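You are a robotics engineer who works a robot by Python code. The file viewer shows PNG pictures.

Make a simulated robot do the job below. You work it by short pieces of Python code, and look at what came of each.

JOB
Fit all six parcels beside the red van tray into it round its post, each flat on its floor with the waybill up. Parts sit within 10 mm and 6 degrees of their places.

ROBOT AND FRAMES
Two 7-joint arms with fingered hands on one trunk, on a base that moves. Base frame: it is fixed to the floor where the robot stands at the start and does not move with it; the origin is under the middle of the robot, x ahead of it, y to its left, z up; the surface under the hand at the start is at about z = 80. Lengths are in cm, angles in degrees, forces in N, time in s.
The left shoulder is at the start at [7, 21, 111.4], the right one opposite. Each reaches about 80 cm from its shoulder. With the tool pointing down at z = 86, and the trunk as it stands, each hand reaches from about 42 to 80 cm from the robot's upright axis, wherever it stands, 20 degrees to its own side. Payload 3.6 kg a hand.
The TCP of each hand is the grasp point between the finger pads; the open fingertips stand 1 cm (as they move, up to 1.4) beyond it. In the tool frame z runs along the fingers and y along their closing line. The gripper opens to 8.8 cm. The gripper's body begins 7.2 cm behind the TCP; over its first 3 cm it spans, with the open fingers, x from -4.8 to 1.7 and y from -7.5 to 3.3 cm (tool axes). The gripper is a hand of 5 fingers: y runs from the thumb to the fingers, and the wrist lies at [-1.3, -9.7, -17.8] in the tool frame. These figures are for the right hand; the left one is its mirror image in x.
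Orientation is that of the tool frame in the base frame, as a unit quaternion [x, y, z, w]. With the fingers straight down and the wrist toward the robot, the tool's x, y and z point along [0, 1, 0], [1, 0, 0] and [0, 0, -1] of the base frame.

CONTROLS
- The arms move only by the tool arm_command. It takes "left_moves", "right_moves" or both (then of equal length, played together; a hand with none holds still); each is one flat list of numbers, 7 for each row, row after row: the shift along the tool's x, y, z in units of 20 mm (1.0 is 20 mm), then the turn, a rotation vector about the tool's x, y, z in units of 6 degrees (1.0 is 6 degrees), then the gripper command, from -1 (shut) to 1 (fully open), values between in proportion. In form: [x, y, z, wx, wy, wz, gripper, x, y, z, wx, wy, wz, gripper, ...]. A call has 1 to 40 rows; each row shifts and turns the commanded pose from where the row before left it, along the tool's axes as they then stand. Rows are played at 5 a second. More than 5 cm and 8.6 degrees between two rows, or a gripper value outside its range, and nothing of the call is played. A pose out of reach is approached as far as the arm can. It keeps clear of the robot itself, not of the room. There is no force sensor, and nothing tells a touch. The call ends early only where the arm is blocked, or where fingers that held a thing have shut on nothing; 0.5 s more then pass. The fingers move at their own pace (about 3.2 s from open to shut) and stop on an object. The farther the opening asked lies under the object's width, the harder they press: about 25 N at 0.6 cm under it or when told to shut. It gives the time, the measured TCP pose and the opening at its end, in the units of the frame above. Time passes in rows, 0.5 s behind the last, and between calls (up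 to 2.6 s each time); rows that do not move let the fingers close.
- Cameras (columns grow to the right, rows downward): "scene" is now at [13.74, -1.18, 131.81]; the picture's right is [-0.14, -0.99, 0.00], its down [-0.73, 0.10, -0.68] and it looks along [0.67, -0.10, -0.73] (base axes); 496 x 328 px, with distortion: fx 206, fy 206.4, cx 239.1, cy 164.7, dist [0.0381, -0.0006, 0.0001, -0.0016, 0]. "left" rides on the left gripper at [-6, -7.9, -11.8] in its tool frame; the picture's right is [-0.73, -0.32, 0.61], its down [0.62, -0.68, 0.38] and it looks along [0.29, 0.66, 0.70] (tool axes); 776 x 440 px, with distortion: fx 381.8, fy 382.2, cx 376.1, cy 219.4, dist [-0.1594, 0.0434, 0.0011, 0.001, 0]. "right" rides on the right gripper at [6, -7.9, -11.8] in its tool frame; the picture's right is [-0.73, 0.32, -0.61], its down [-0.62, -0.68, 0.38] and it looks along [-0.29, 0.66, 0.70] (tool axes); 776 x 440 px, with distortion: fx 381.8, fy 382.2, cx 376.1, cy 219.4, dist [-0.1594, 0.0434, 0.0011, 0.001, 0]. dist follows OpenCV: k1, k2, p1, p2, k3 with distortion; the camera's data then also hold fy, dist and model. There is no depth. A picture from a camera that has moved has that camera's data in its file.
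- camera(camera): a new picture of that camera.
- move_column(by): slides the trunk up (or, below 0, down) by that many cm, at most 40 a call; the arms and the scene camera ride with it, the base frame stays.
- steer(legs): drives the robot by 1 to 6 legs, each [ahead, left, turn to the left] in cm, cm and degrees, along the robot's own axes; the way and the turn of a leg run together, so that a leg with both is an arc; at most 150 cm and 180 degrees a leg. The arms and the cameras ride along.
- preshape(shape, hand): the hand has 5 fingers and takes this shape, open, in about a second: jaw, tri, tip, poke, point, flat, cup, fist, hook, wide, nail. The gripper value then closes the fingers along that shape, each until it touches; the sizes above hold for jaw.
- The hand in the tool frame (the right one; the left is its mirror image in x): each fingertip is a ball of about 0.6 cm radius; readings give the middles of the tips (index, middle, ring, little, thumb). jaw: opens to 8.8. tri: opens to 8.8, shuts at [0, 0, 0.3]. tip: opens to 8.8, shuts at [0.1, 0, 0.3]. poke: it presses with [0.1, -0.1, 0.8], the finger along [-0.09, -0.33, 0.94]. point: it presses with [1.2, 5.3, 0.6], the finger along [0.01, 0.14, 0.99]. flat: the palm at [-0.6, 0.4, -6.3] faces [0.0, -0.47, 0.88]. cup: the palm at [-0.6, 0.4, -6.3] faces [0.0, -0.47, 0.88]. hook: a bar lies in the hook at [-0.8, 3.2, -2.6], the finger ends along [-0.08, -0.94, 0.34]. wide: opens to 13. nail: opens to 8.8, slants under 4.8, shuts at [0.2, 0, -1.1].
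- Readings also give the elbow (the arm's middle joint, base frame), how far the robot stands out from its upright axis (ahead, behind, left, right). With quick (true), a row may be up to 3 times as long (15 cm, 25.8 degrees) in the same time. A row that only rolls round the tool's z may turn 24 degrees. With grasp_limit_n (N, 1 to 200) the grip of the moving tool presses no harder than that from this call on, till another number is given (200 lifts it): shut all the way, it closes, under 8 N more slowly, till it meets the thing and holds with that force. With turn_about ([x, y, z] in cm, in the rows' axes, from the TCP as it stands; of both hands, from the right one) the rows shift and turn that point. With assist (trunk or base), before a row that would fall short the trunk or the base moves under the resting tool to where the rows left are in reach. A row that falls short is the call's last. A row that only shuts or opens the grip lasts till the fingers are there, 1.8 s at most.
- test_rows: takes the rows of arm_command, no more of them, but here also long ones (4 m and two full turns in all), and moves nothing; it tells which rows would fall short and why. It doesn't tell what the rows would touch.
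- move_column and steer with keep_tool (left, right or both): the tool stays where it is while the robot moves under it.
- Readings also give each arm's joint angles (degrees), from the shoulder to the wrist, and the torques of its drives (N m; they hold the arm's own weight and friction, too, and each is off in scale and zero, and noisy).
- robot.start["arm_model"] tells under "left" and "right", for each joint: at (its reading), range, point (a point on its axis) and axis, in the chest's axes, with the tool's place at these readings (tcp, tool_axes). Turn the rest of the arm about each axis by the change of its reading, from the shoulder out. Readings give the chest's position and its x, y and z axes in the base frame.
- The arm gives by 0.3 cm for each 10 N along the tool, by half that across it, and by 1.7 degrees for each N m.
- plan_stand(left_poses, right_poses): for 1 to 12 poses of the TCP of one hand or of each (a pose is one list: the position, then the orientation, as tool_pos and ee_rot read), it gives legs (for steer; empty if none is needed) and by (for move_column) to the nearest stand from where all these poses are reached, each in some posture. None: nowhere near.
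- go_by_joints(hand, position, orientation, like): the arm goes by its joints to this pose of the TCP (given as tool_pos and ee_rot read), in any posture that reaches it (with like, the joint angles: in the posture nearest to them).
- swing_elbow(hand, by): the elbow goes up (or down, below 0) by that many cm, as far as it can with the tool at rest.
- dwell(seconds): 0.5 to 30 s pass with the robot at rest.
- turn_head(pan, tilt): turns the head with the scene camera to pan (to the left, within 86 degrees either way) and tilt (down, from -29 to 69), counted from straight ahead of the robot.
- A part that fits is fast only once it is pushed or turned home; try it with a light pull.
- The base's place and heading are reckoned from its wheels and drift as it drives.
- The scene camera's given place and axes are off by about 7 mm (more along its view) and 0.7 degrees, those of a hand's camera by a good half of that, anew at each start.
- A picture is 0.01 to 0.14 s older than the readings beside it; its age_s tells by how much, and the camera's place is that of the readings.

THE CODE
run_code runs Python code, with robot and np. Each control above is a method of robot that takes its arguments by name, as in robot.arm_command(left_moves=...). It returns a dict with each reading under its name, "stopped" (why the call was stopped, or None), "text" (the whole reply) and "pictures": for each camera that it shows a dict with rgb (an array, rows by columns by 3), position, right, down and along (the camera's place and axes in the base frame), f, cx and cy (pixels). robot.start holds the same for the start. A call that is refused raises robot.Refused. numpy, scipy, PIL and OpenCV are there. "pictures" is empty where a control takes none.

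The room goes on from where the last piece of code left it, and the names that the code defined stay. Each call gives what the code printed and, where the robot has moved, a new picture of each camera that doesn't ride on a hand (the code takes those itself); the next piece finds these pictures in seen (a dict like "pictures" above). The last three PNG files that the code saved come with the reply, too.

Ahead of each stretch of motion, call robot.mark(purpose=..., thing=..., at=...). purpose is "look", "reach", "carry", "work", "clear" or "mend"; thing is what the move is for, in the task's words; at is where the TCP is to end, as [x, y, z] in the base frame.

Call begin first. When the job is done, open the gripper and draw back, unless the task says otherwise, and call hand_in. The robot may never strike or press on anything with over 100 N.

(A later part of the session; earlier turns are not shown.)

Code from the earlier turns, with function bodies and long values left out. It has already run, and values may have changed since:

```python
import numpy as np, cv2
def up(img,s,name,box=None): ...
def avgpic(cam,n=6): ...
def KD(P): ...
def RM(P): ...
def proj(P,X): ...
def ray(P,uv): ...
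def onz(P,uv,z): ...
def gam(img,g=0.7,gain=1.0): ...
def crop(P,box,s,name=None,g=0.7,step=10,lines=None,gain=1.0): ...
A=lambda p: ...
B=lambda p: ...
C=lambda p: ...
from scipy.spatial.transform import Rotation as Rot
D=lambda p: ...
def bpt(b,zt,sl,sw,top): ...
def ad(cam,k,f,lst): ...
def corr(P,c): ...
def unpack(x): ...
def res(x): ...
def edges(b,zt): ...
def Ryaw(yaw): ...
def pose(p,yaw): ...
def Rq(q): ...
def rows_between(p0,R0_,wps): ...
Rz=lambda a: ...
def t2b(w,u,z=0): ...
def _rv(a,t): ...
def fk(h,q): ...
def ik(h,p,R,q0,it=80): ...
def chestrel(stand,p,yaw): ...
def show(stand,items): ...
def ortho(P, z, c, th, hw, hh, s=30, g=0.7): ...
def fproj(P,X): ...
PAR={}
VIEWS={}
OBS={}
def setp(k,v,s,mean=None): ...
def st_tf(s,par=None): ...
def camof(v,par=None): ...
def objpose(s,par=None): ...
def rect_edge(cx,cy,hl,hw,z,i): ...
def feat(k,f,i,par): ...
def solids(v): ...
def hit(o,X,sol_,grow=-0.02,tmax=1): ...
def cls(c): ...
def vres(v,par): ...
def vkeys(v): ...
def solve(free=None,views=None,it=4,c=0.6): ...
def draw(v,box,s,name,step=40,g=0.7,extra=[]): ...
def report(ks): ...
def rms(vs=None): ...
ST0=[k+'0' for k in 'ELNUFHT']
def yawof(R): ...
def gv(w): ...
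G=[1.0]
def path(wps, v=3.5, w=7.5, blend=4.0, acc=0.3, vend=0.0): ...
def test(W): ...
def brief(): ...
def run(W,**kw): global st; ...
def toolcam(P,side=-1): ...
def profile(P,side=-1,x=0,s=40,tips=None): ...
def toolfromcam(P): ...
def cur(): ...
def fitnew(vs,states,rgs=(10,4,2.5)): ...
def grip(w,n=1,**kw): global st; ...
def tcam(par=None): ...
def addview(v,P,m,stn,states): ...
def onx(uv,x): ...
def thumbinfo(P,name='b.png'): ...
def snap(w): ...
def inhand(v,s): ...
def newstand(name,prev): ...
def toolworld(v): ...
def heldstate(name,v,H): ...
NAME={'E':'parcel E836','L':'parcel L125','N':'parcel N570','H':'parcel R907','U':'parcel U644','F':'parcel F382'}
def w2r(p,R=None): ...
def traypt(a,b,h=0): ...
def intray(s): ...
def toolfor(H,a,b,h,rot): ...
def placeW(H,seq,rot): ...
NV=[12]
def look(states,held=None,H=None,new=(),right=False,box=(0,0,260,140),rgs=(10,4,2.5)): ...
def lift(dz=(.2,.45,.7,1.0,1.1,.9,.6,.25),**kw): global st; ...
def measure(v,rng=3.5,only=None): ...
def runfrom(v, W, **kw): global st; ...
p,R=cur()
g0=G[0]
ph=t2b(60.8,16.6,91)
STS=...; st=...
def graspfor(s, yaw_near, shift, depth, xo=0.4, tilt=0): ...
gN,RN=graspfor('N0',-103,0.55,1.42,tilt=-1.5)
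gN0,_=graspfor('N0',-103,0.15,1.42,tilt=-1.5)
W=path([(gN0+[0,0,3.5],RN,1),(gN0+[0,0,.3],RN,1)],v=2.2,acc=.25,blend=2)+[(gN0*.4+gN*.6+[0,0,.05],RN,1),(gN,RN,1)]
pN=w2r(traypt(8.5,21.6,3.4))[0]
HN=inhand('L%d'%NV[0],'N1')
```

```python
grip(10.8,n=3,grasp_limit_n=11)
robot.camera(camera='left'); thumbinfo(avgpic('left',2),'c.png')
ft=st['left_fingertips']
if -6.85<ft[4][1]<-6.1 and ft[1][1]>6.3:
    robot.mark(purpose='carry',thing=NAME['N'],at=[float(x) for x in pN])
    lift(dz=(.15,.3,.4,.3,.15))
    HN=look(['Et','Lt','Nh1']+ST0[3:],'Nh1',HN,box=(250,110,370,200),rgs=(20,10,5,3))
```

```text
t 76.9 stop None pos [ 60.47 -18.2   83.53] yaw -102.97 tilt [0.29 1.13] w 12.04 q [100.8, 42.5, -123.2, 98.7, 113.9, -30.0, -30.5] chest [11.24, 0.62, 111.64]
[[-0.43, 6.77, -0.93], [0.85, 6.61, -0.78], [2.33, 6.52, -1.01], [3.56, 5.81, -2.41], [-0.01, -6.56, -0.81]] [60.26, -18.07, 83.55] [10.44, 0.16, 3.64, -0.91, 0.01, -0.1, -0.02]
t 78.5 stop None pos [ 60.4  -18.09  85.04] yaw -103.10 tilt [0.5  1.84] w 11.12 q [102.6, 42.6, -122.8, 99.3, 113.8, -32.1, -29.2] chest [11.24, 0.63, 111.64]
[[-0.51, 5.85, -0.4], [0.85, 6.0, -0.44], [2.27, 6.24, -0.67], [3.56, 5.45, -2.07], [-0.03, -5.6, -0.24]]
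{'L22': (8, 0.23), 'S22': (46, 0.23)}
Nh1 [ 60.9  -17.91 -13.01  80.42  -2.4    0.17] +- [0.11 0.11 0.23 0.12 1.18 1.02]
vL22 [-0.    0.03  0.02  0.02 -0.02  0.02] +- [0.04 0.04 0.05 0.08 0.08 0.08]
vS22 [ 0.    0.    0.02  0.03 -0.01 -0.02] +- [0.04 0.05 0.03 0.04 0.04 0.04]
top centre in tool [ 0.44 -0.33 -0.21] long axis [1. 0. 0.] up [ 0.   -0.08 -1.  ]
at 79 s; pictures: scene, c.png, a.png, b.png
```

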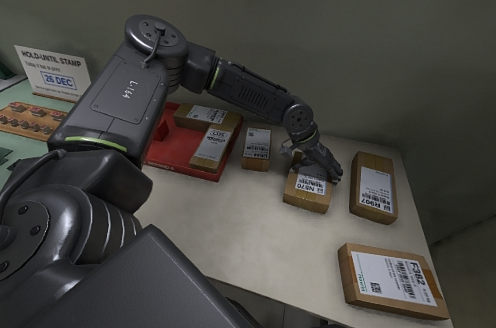

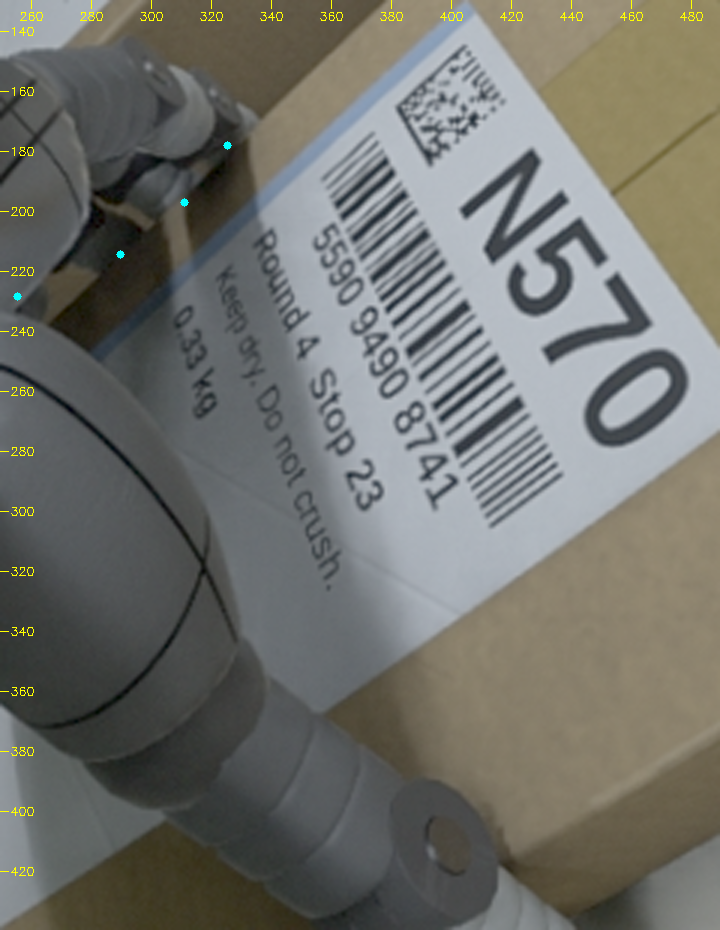

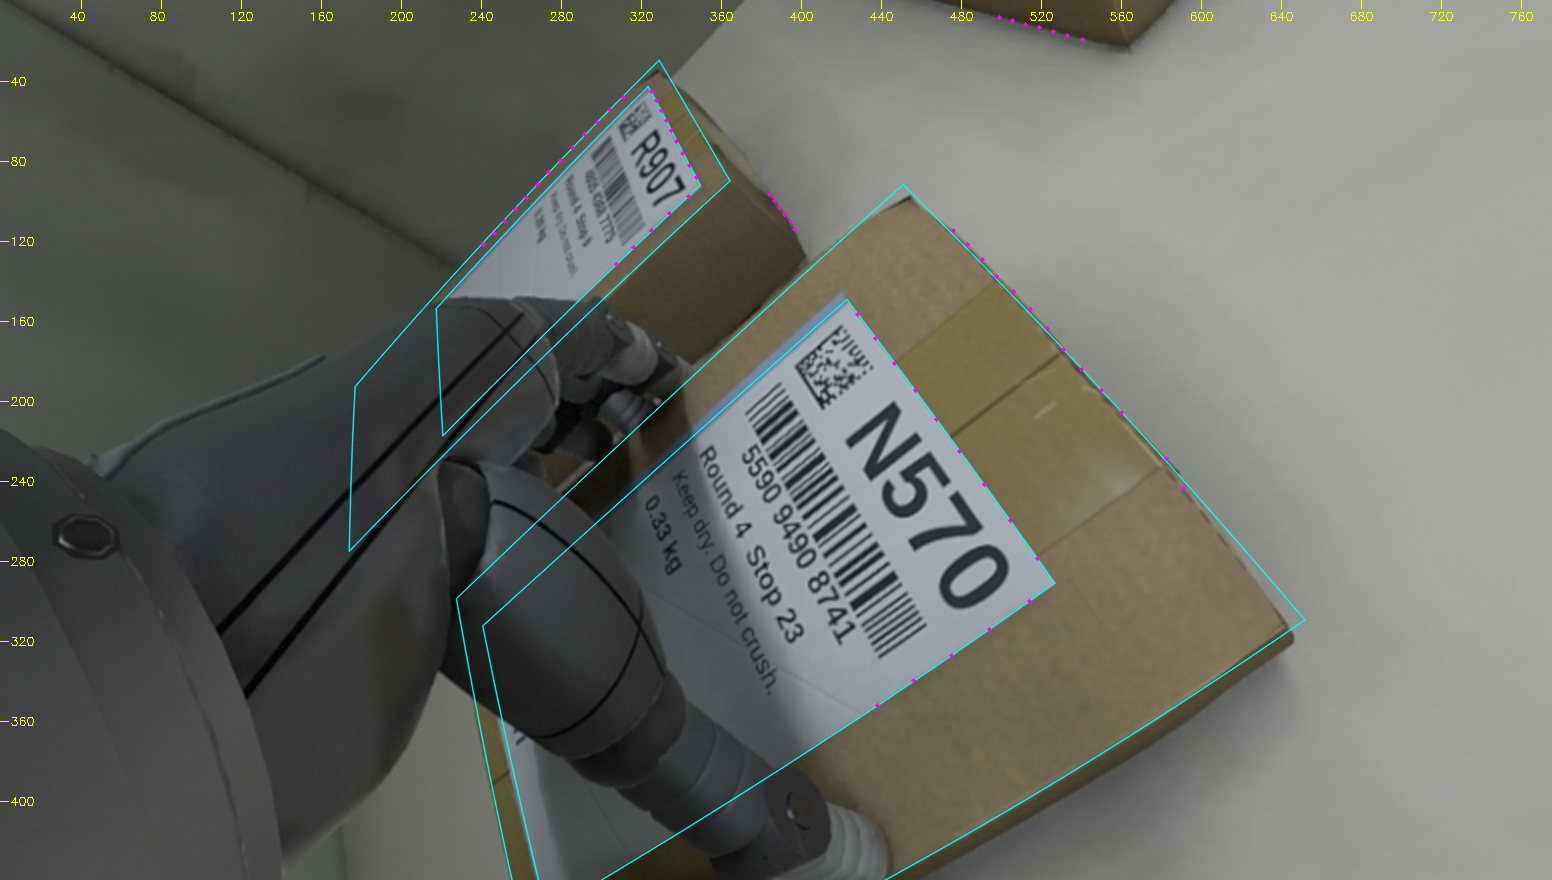

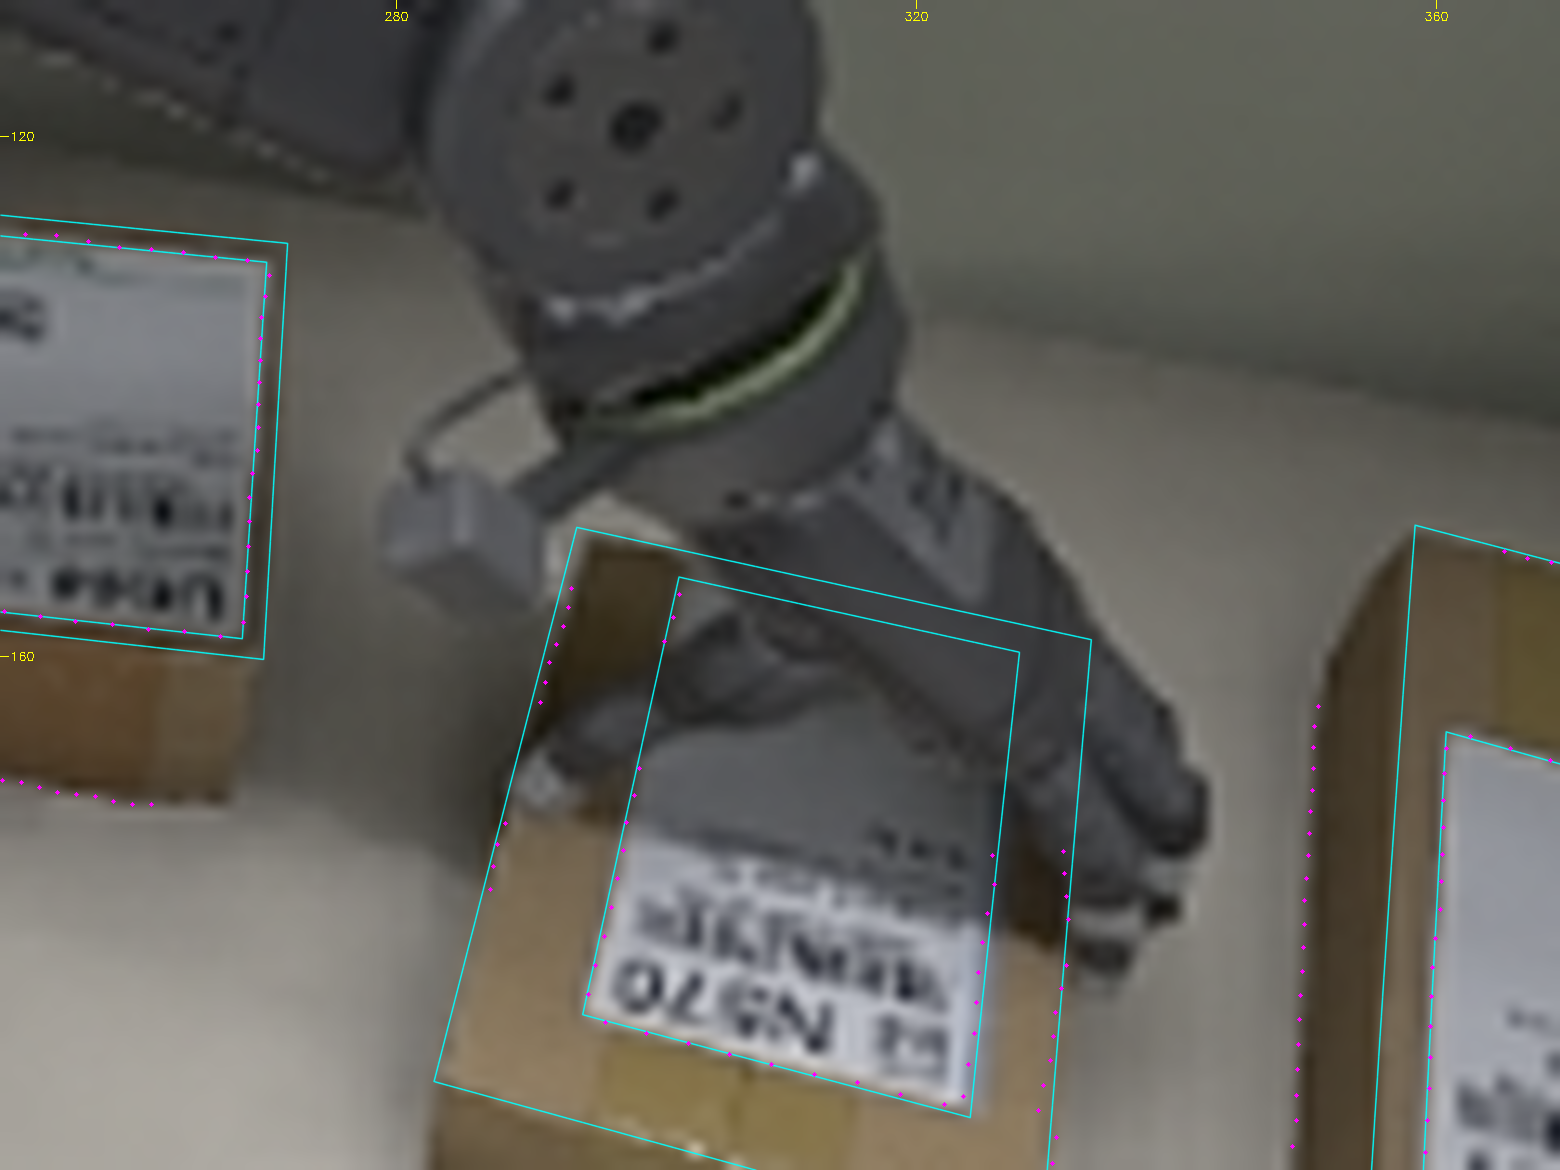

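```python
robot.mark(purpose='mend',thing=NAME['N'],at=[float(x) for x in gN])
del VIEWS['L22'],VIEWS['S22'],OBS['L22'],OBS['S22']
grip(13)
setp('N2',PAR['Nh1'][:3],[2,2,4]); STS=['Et','Lt','N2']+ST0[3:]
look(STS,new=['N2'],box=(250,110,370,200),rgs=(16,8,4,3)); HN=inhand('L%d'%NV[0],'N2')
```

```text
t 79.5 stop None pos [ 60.53 -18.15  84.93] yaw -103.07 tilt [0.38 1.49] w 12.96 q [102.2, 43.0, -122.6, 99.4, 113.9, -31.8, -29.7] chest [11.29, 0.64, 111.63]
[[-0.51, 7.06, -1.17], [0.96, 7.13, -1.11], [2.34, 7.04, -1.43], [3.96, 6.61, -3.28], [-0.04, -7.13, -1.29]] [60.52, -18.06, 84.78] [11.85, -0.77, 5.64, -0.59, 0.27, 0.49, 0.05]
{'L23': (10, 0.22), 'S23': (46, 0.23)}
N2 [ 60.88 -18.02 -13.44] +- [0.05 0.05 0.17]
vL23 [ 0.08  0.05 -0.02  0.03 -0.05  0.04] +- [0.04 0.04 0.04 0.08 0.07 0.08]
vS23 [-0.   -0.    0.02  0.02 -0.02 -0.02] +- [0.04 0.05 0.03 0.04 0.04 0.04]
top centre in tool [ 0.38  0.06 -0.05] long axis [ 1.    0.01 -0.  ] up [-0.   -0.03 -1.  ]
at 80 s; pictures: scene, a.png, b.png
```

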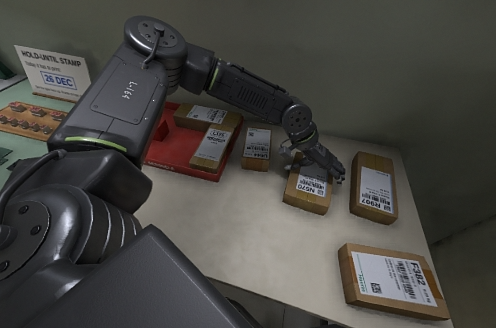

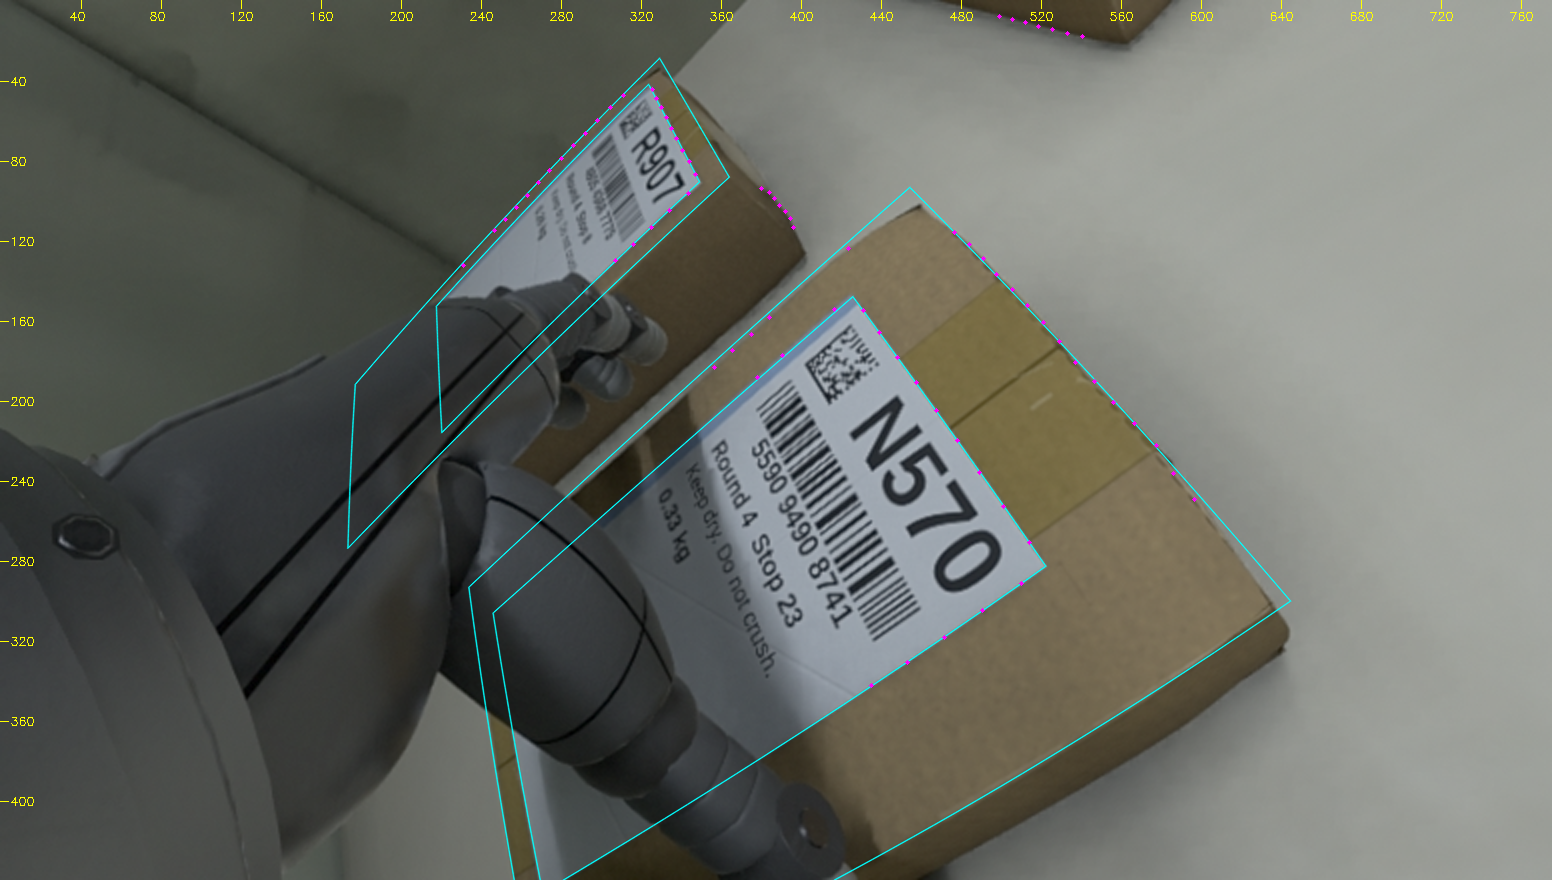

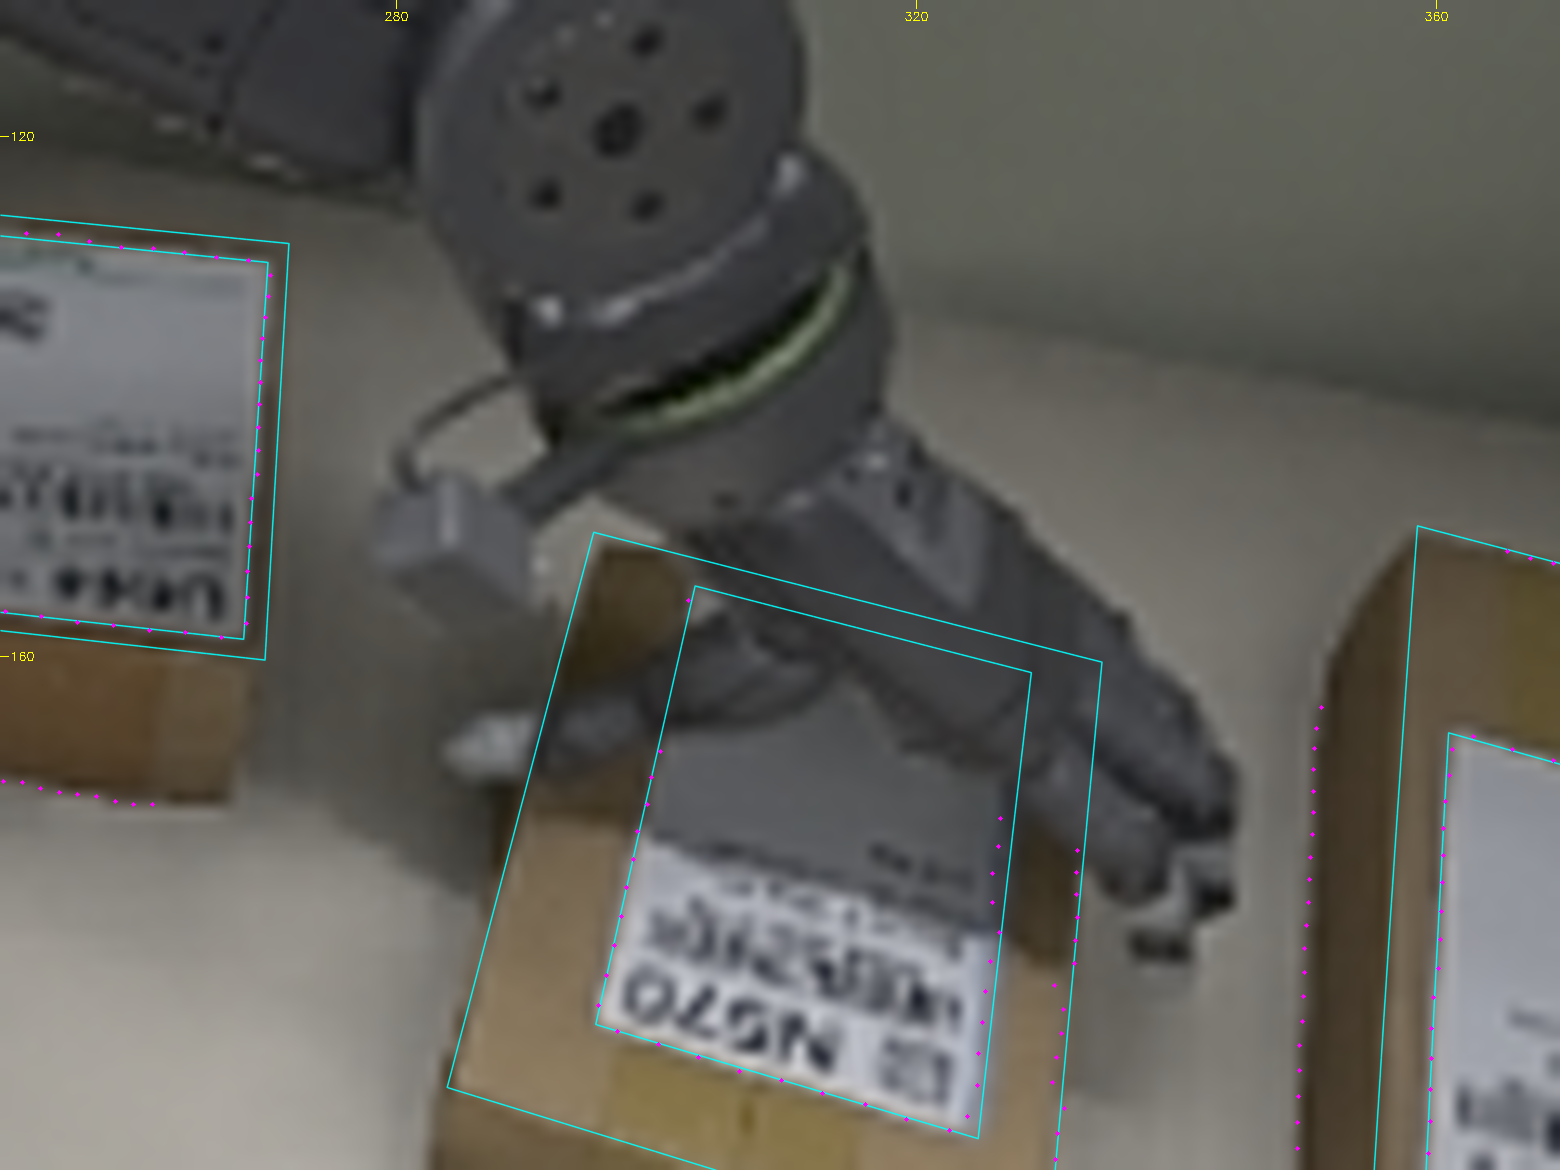

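```python
W=[(*graspfor('N2',-103,s_,d_,tilt=t_),1.0) for s_,d_,t_ in[(.1,.4,-2),(.2,.9,-2.5),(.4,1.25,-2.7),(.65,1.28,-2.7),(.85,1.28,-2.7),(1.0,1.28,-2.7)]]
robot.mark(purpose='mend',thing=NAME['N'],at=[float(x) for x in W[-1][0]])
if test(W):
    runfrom('L23',W)
    grip(10.6,grasp_limit_n=1)
    robot.camera(camera='left'); thumbinfo(avgpic('left',2),'c.png')
    setp('N3',PAR['N2']-np.r_[.4*RN[:2,1],0],[2,2,4]); STS=['Et','Lt','N3']+ST0[3:]
    look(STS,new=['N3'],box=(250,110,370,200),rgs=(16,8,4,3)); HN=inhand('L%d'%NV[0],'N3')
    print(robot.test_rows(left_moves=[0,0,0,0,0,0,0])['text'],cur()[0])
```

```text
6 rows: every row is in reach
t 81.2 stop None pos [ 60.72 -17.27  83.54] yaw -103.47 tilt [0.62 2.36] w 12.97 q [100.9, 43.6, -122.9, 99.1, 113.1, -32.0, -30.7] chest [11.29, 0.62, 111.63]
[[-0.45, 7.24, -1.29], [0.96, 7.13, -1.11], [2.24, 7.1, -1.48], [3.96, 6.61, -3.28], [-0.04, -7.13, -1.29]] [12.14, -0.16, 4.69, -0.56, 0.12, 0.17, 0.07]
t 82.3 stop None pos [ 60.73 -17.23  83.53] yaw -103.45 tilt [0.61 2.38] w 12.77 q [100.8, 43.6, -122.9, 99.1, 113.1, -32.0, -30.8] chest [11.27, 0.54, 111.56]
[[-0.49, 6.92, -1.14], [0.91, 6.9, -1.03], [2.28, 6.7, -1.13], [3.72, 6.02, -2.57], [0.01, -6.89, -1.11]] [60.77, -17.21, 83.56] [12.61, -0.85, 5.1, -0.49, 0.21, 0.3, 0.11]
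{'L24': (7, 0.17), 'S24': (46, 0.23)}
N3 [ 60.98 -17.59 -13.11] +- [0.05 0.05 0.17]
vL24 [-0.   -0.02  0.01 -0.02  0.03  0.03] +- [0.04 0.04 0.04 0.08 0.07 0.08]
vS24 [ 0.   -0.    0.01  0.02 -0.01 -0.02] +- [0.04 0.05 0.03 0.04 0.04 0.04]
top centre in tool [ 0.36  0.37 -1.39] long axis [ 1. -0.  0.] up [ 0.   -0.04 -1.  ]
every row is in reach
left fingertips at the last pose, as now bent (base frame): [[58.5, -23.7, 84.3], [59.9, -24.0, 84.3], [61.3, -24.2, 84.4], [62.8, -23.9, 85.9], [62.3, -10.4, 85.0]] [ 60.72 -17.23  83.53]
at 87 s; pictures: scene, c.png, a.png, b.png
```

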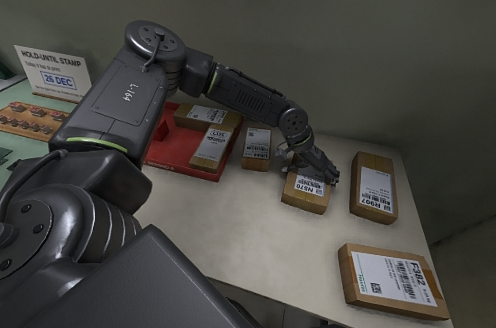

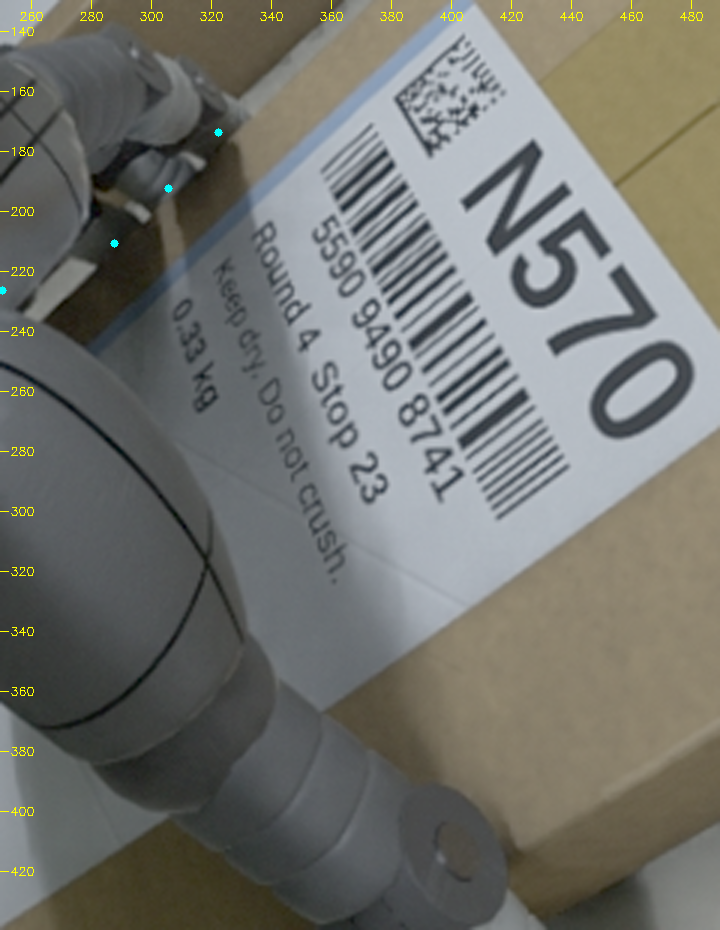

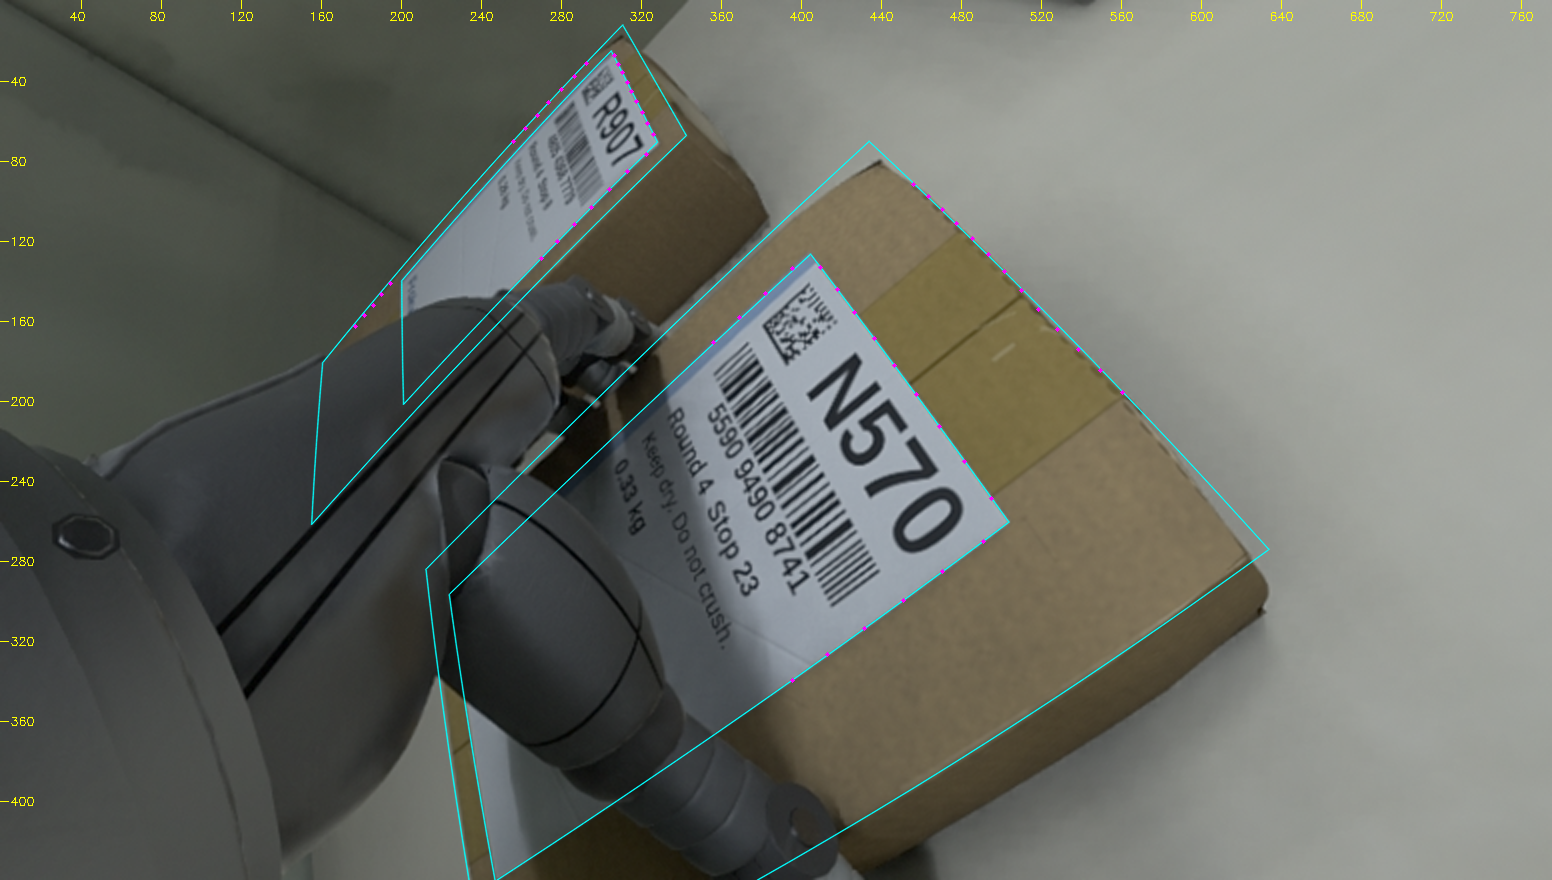

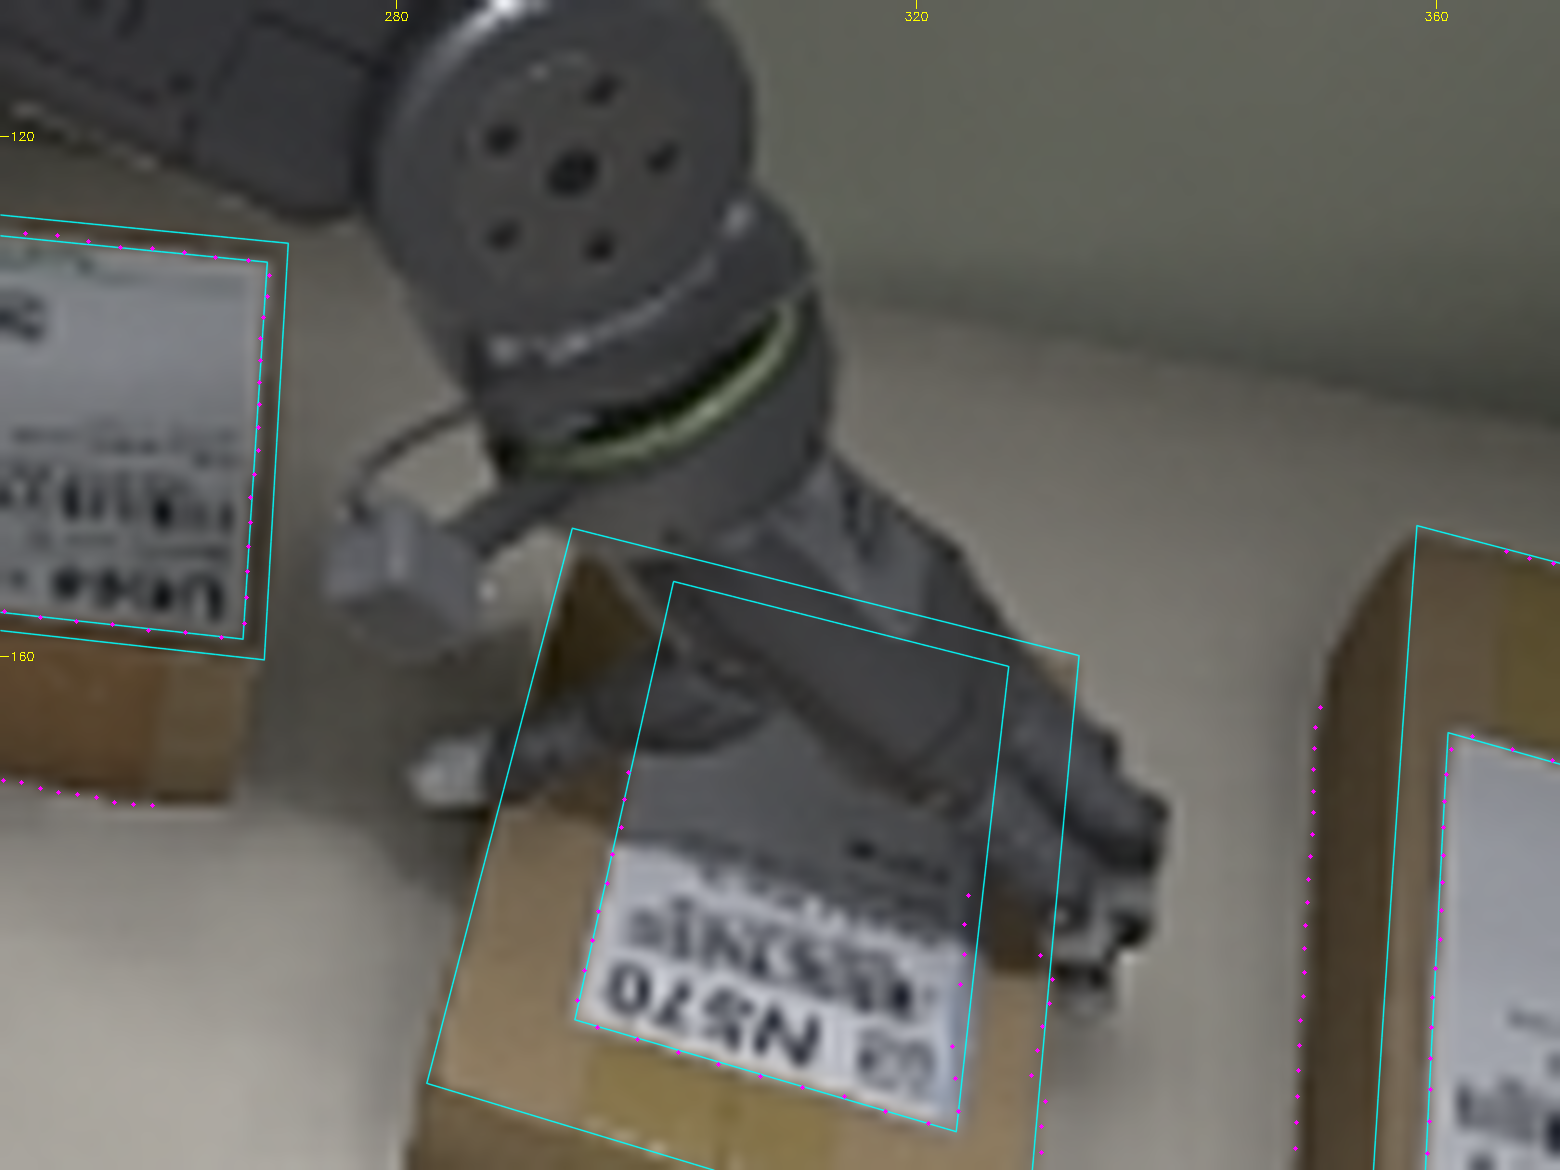

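```python
def tipsnow():
    r=robot.test_rows(left_moves=[0,0,0,0,0,0,0]); X=np.array(r['left fingertips at the last pose, as now bent (base frame)']); print(X.ravel()); return X
X=tipsnow(); print(np.linalg.norm(X[0]-X[4]))
thumbinfo(avgpic('left',2),'c.png')
setp('N4',PAR['N3'],[2,2,4]); STS=['Et','Lt','N4']+ST0[3:]
look(STS,new=['N4'],box=(250,110,370,200),rgs=(16,8,4,3)); HN=inhand('L%d'%NV[0],'N4')
```

```text
[ 58.5 -23.7  84.3  59.9 -24.   84.3  61.3 -24.2  84.4  62.8 -23.9  85.9  62.3 -10.4  85. ]
13.849909746998353
{'L25': (7, 0.14), 'S25': (46, 0.23)}
N4 [ 60.98 -17.58 -13.1 ] +- [0.05 0.05 0.17]
vL25 [ 0.   -0.01  0.01 -0.02  0.03  0.03] +- [0.03 0.03 0.04 0.07 0.07 0.08]
vS25 [ 0.   -0.    0.01  0.02 -0.01 -0.02] +- [0.04 0.05 0.03 0.04 0.04 0.04]
top centre in tool [ 0.36  0.37 -1.4 ] long axis [ 1. -0.  0.] up [ 0.   -0.04 -1.  ]
at 91 s; pictures: scene, c.png, a.png, b.png
```

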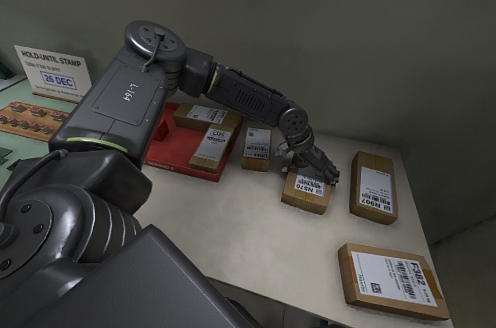

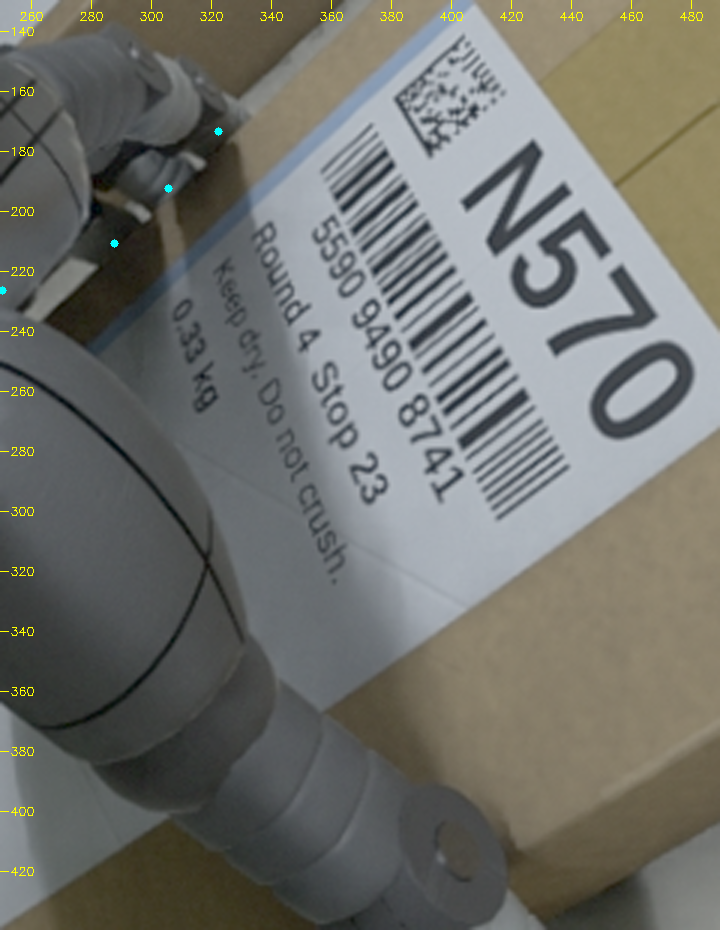

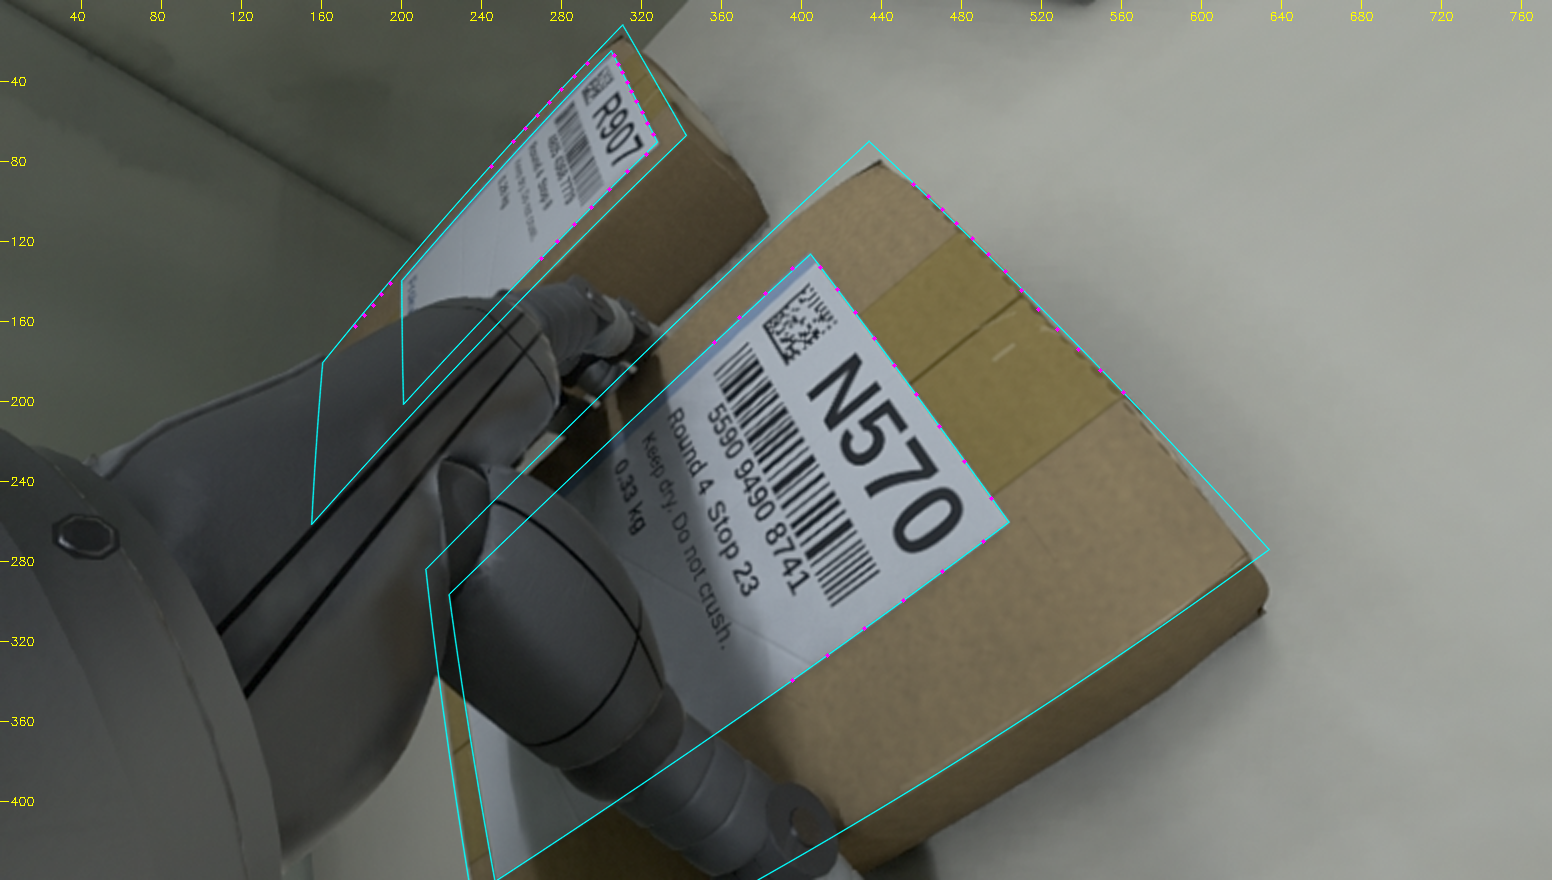

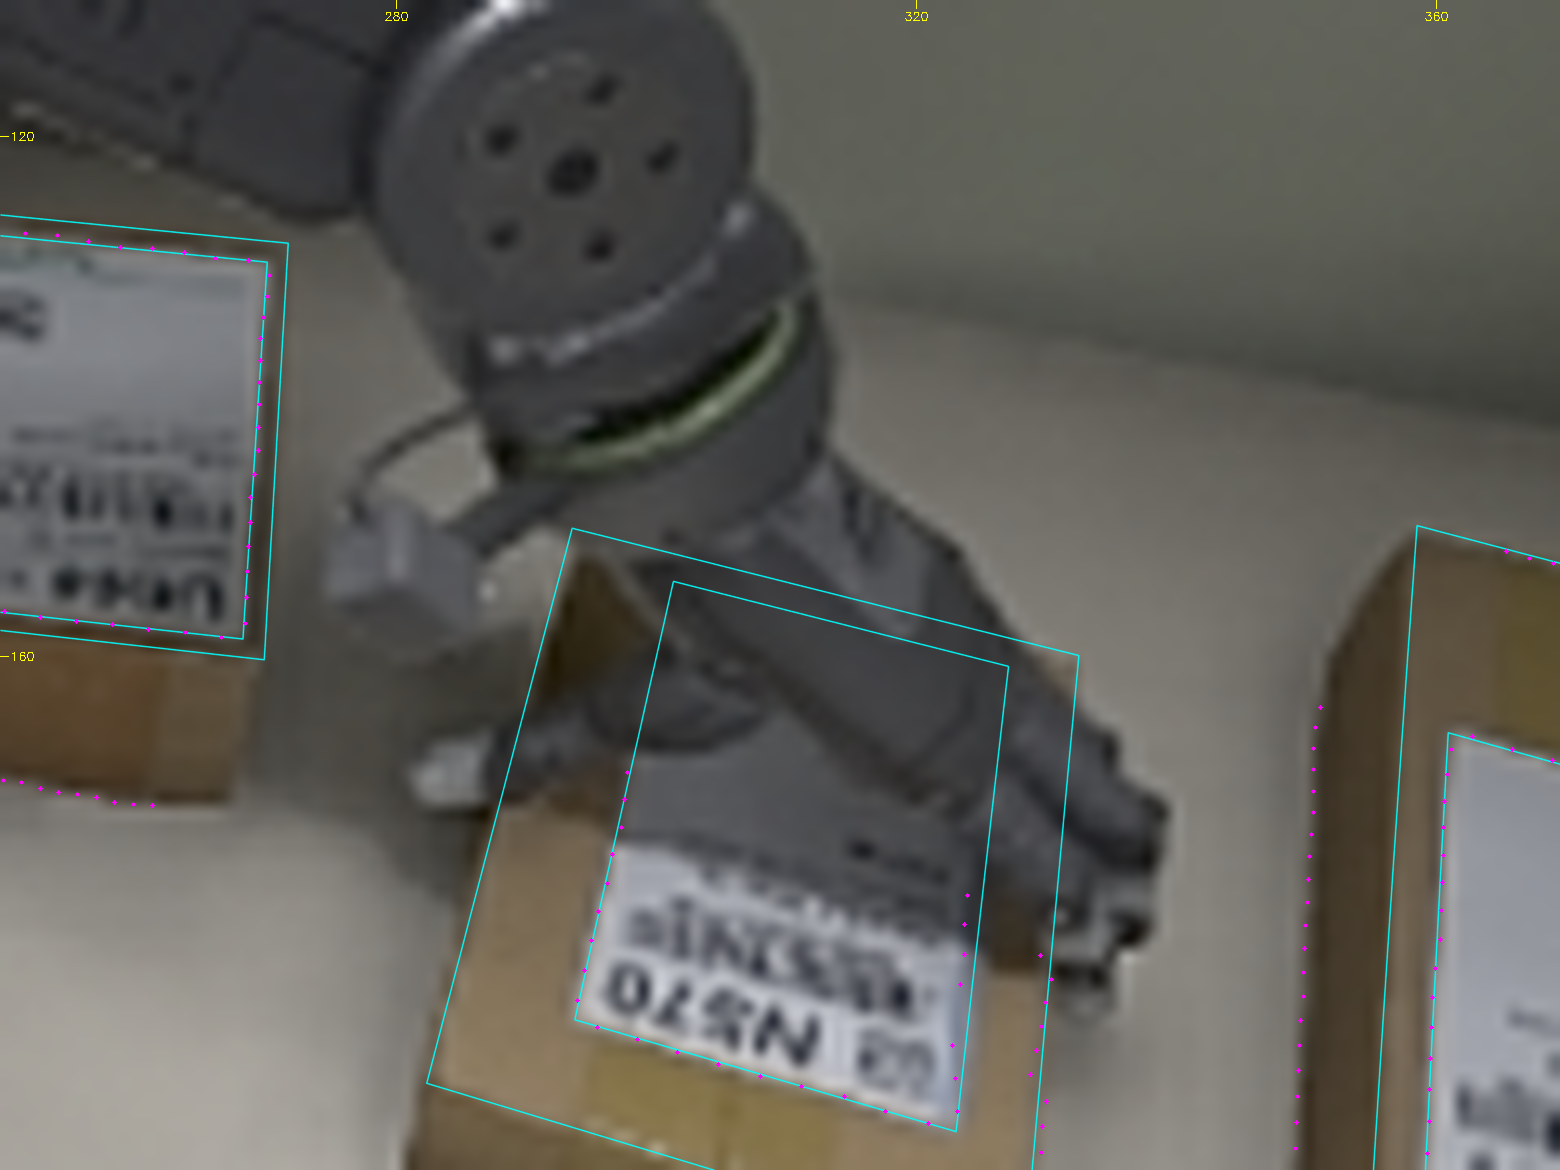

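```python
W=[(*graspfor('N4',-103,s_,d_,xo=.36,tilt=t_),G[0]) for s_,d_,t_ in[(.42,1.28,-3.0),(.45,1.17,-3.6)]]
runfrom('L25',W)
grip(10.2,n=4,grasp_limit_n=13)
robot.camera(camera='left'); thumbinfo(avgpic('left',2),'c.png')
setp('N5',PAR['N4'],[2,2,4]); STS=['Et','Lt','N5']+ST0[3:]
look(STS,new=['N5'],box=(250,110,370,200),rgs=(16,8,4,3)); HN=inhand('L%d'%NV[0],'N5'); X=tipsnow(); print(np.linalg.norm(X[0]-X[4]))
```

```text
t 94.1 stop None pos [ 60.65 -17.26  83.77] yaw -103.46 tilt [0.9  3.67] w 12.66 q [101.6, 42.9, -123.3, 98.9, 112.6, -33.0, -29.6] chest [11.26, 0.53, 111.56]
[[-0.49, 6.92, -1.14], [0.91, 6.9, -1.03], [2.34, 6.85, -1.06], [3.72, 6.02, -2.57], [0.01, -6.89, -1.11]] [11.89, -0.95, 5.25, -1.03, 0.22, 0.2, 0.06]
t 95.8 stop None pos [ 60.7  -17.26  83.91] yaw -103.45 tilt [0.9  3.64] w 12.07 q [101.9, 42.8, -123.4, 99.0, 112.5, -33.1, -29.3] chest [11.24, 0.54, 111.57]
[[-0.51, 6.44, -0.83], [0.93, 6.49, -0.65], [2.28, 6.57, -1.04], [3.57, 5.83, -2.32], [-0.03, -6.14, -0.61]] [60.61, -17.23, 83.88] [11.04, -0.5, 4.07, -0.45, 0.16, 0.01, 0.06]
{'L26': (9, 0.16), 'S26': (45, 0.23)}
N5 [ 61.   -17.49 -13.14] +- [0.05 0.05 0.16]
vL26 [ 0.05  0.03  0.04  0.04 -0.04  0.01] +- [0.03 0.03 0.04 0.07 0.07 0.07]
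vS26 [ 0.    0.    0.01  0.03 -0.01 -0.02] +- [0.04 0.05 0.03 0.04 0.04 0.04]
top centre in tool [ 0.38  0.28 -1.11] long axis [ 1. -0.  0.] up [ 0.   -0.07 -1.  ]
[ 58.7 -23.3  84.2  60.  -23.6  84.   61.4 -24.1  84.3  62.8 -23.7  85.8  62.1 -11.1  84.8]
12.67911668847637
at 96 s; pictures: scene, c.png, a.png, b.png
```

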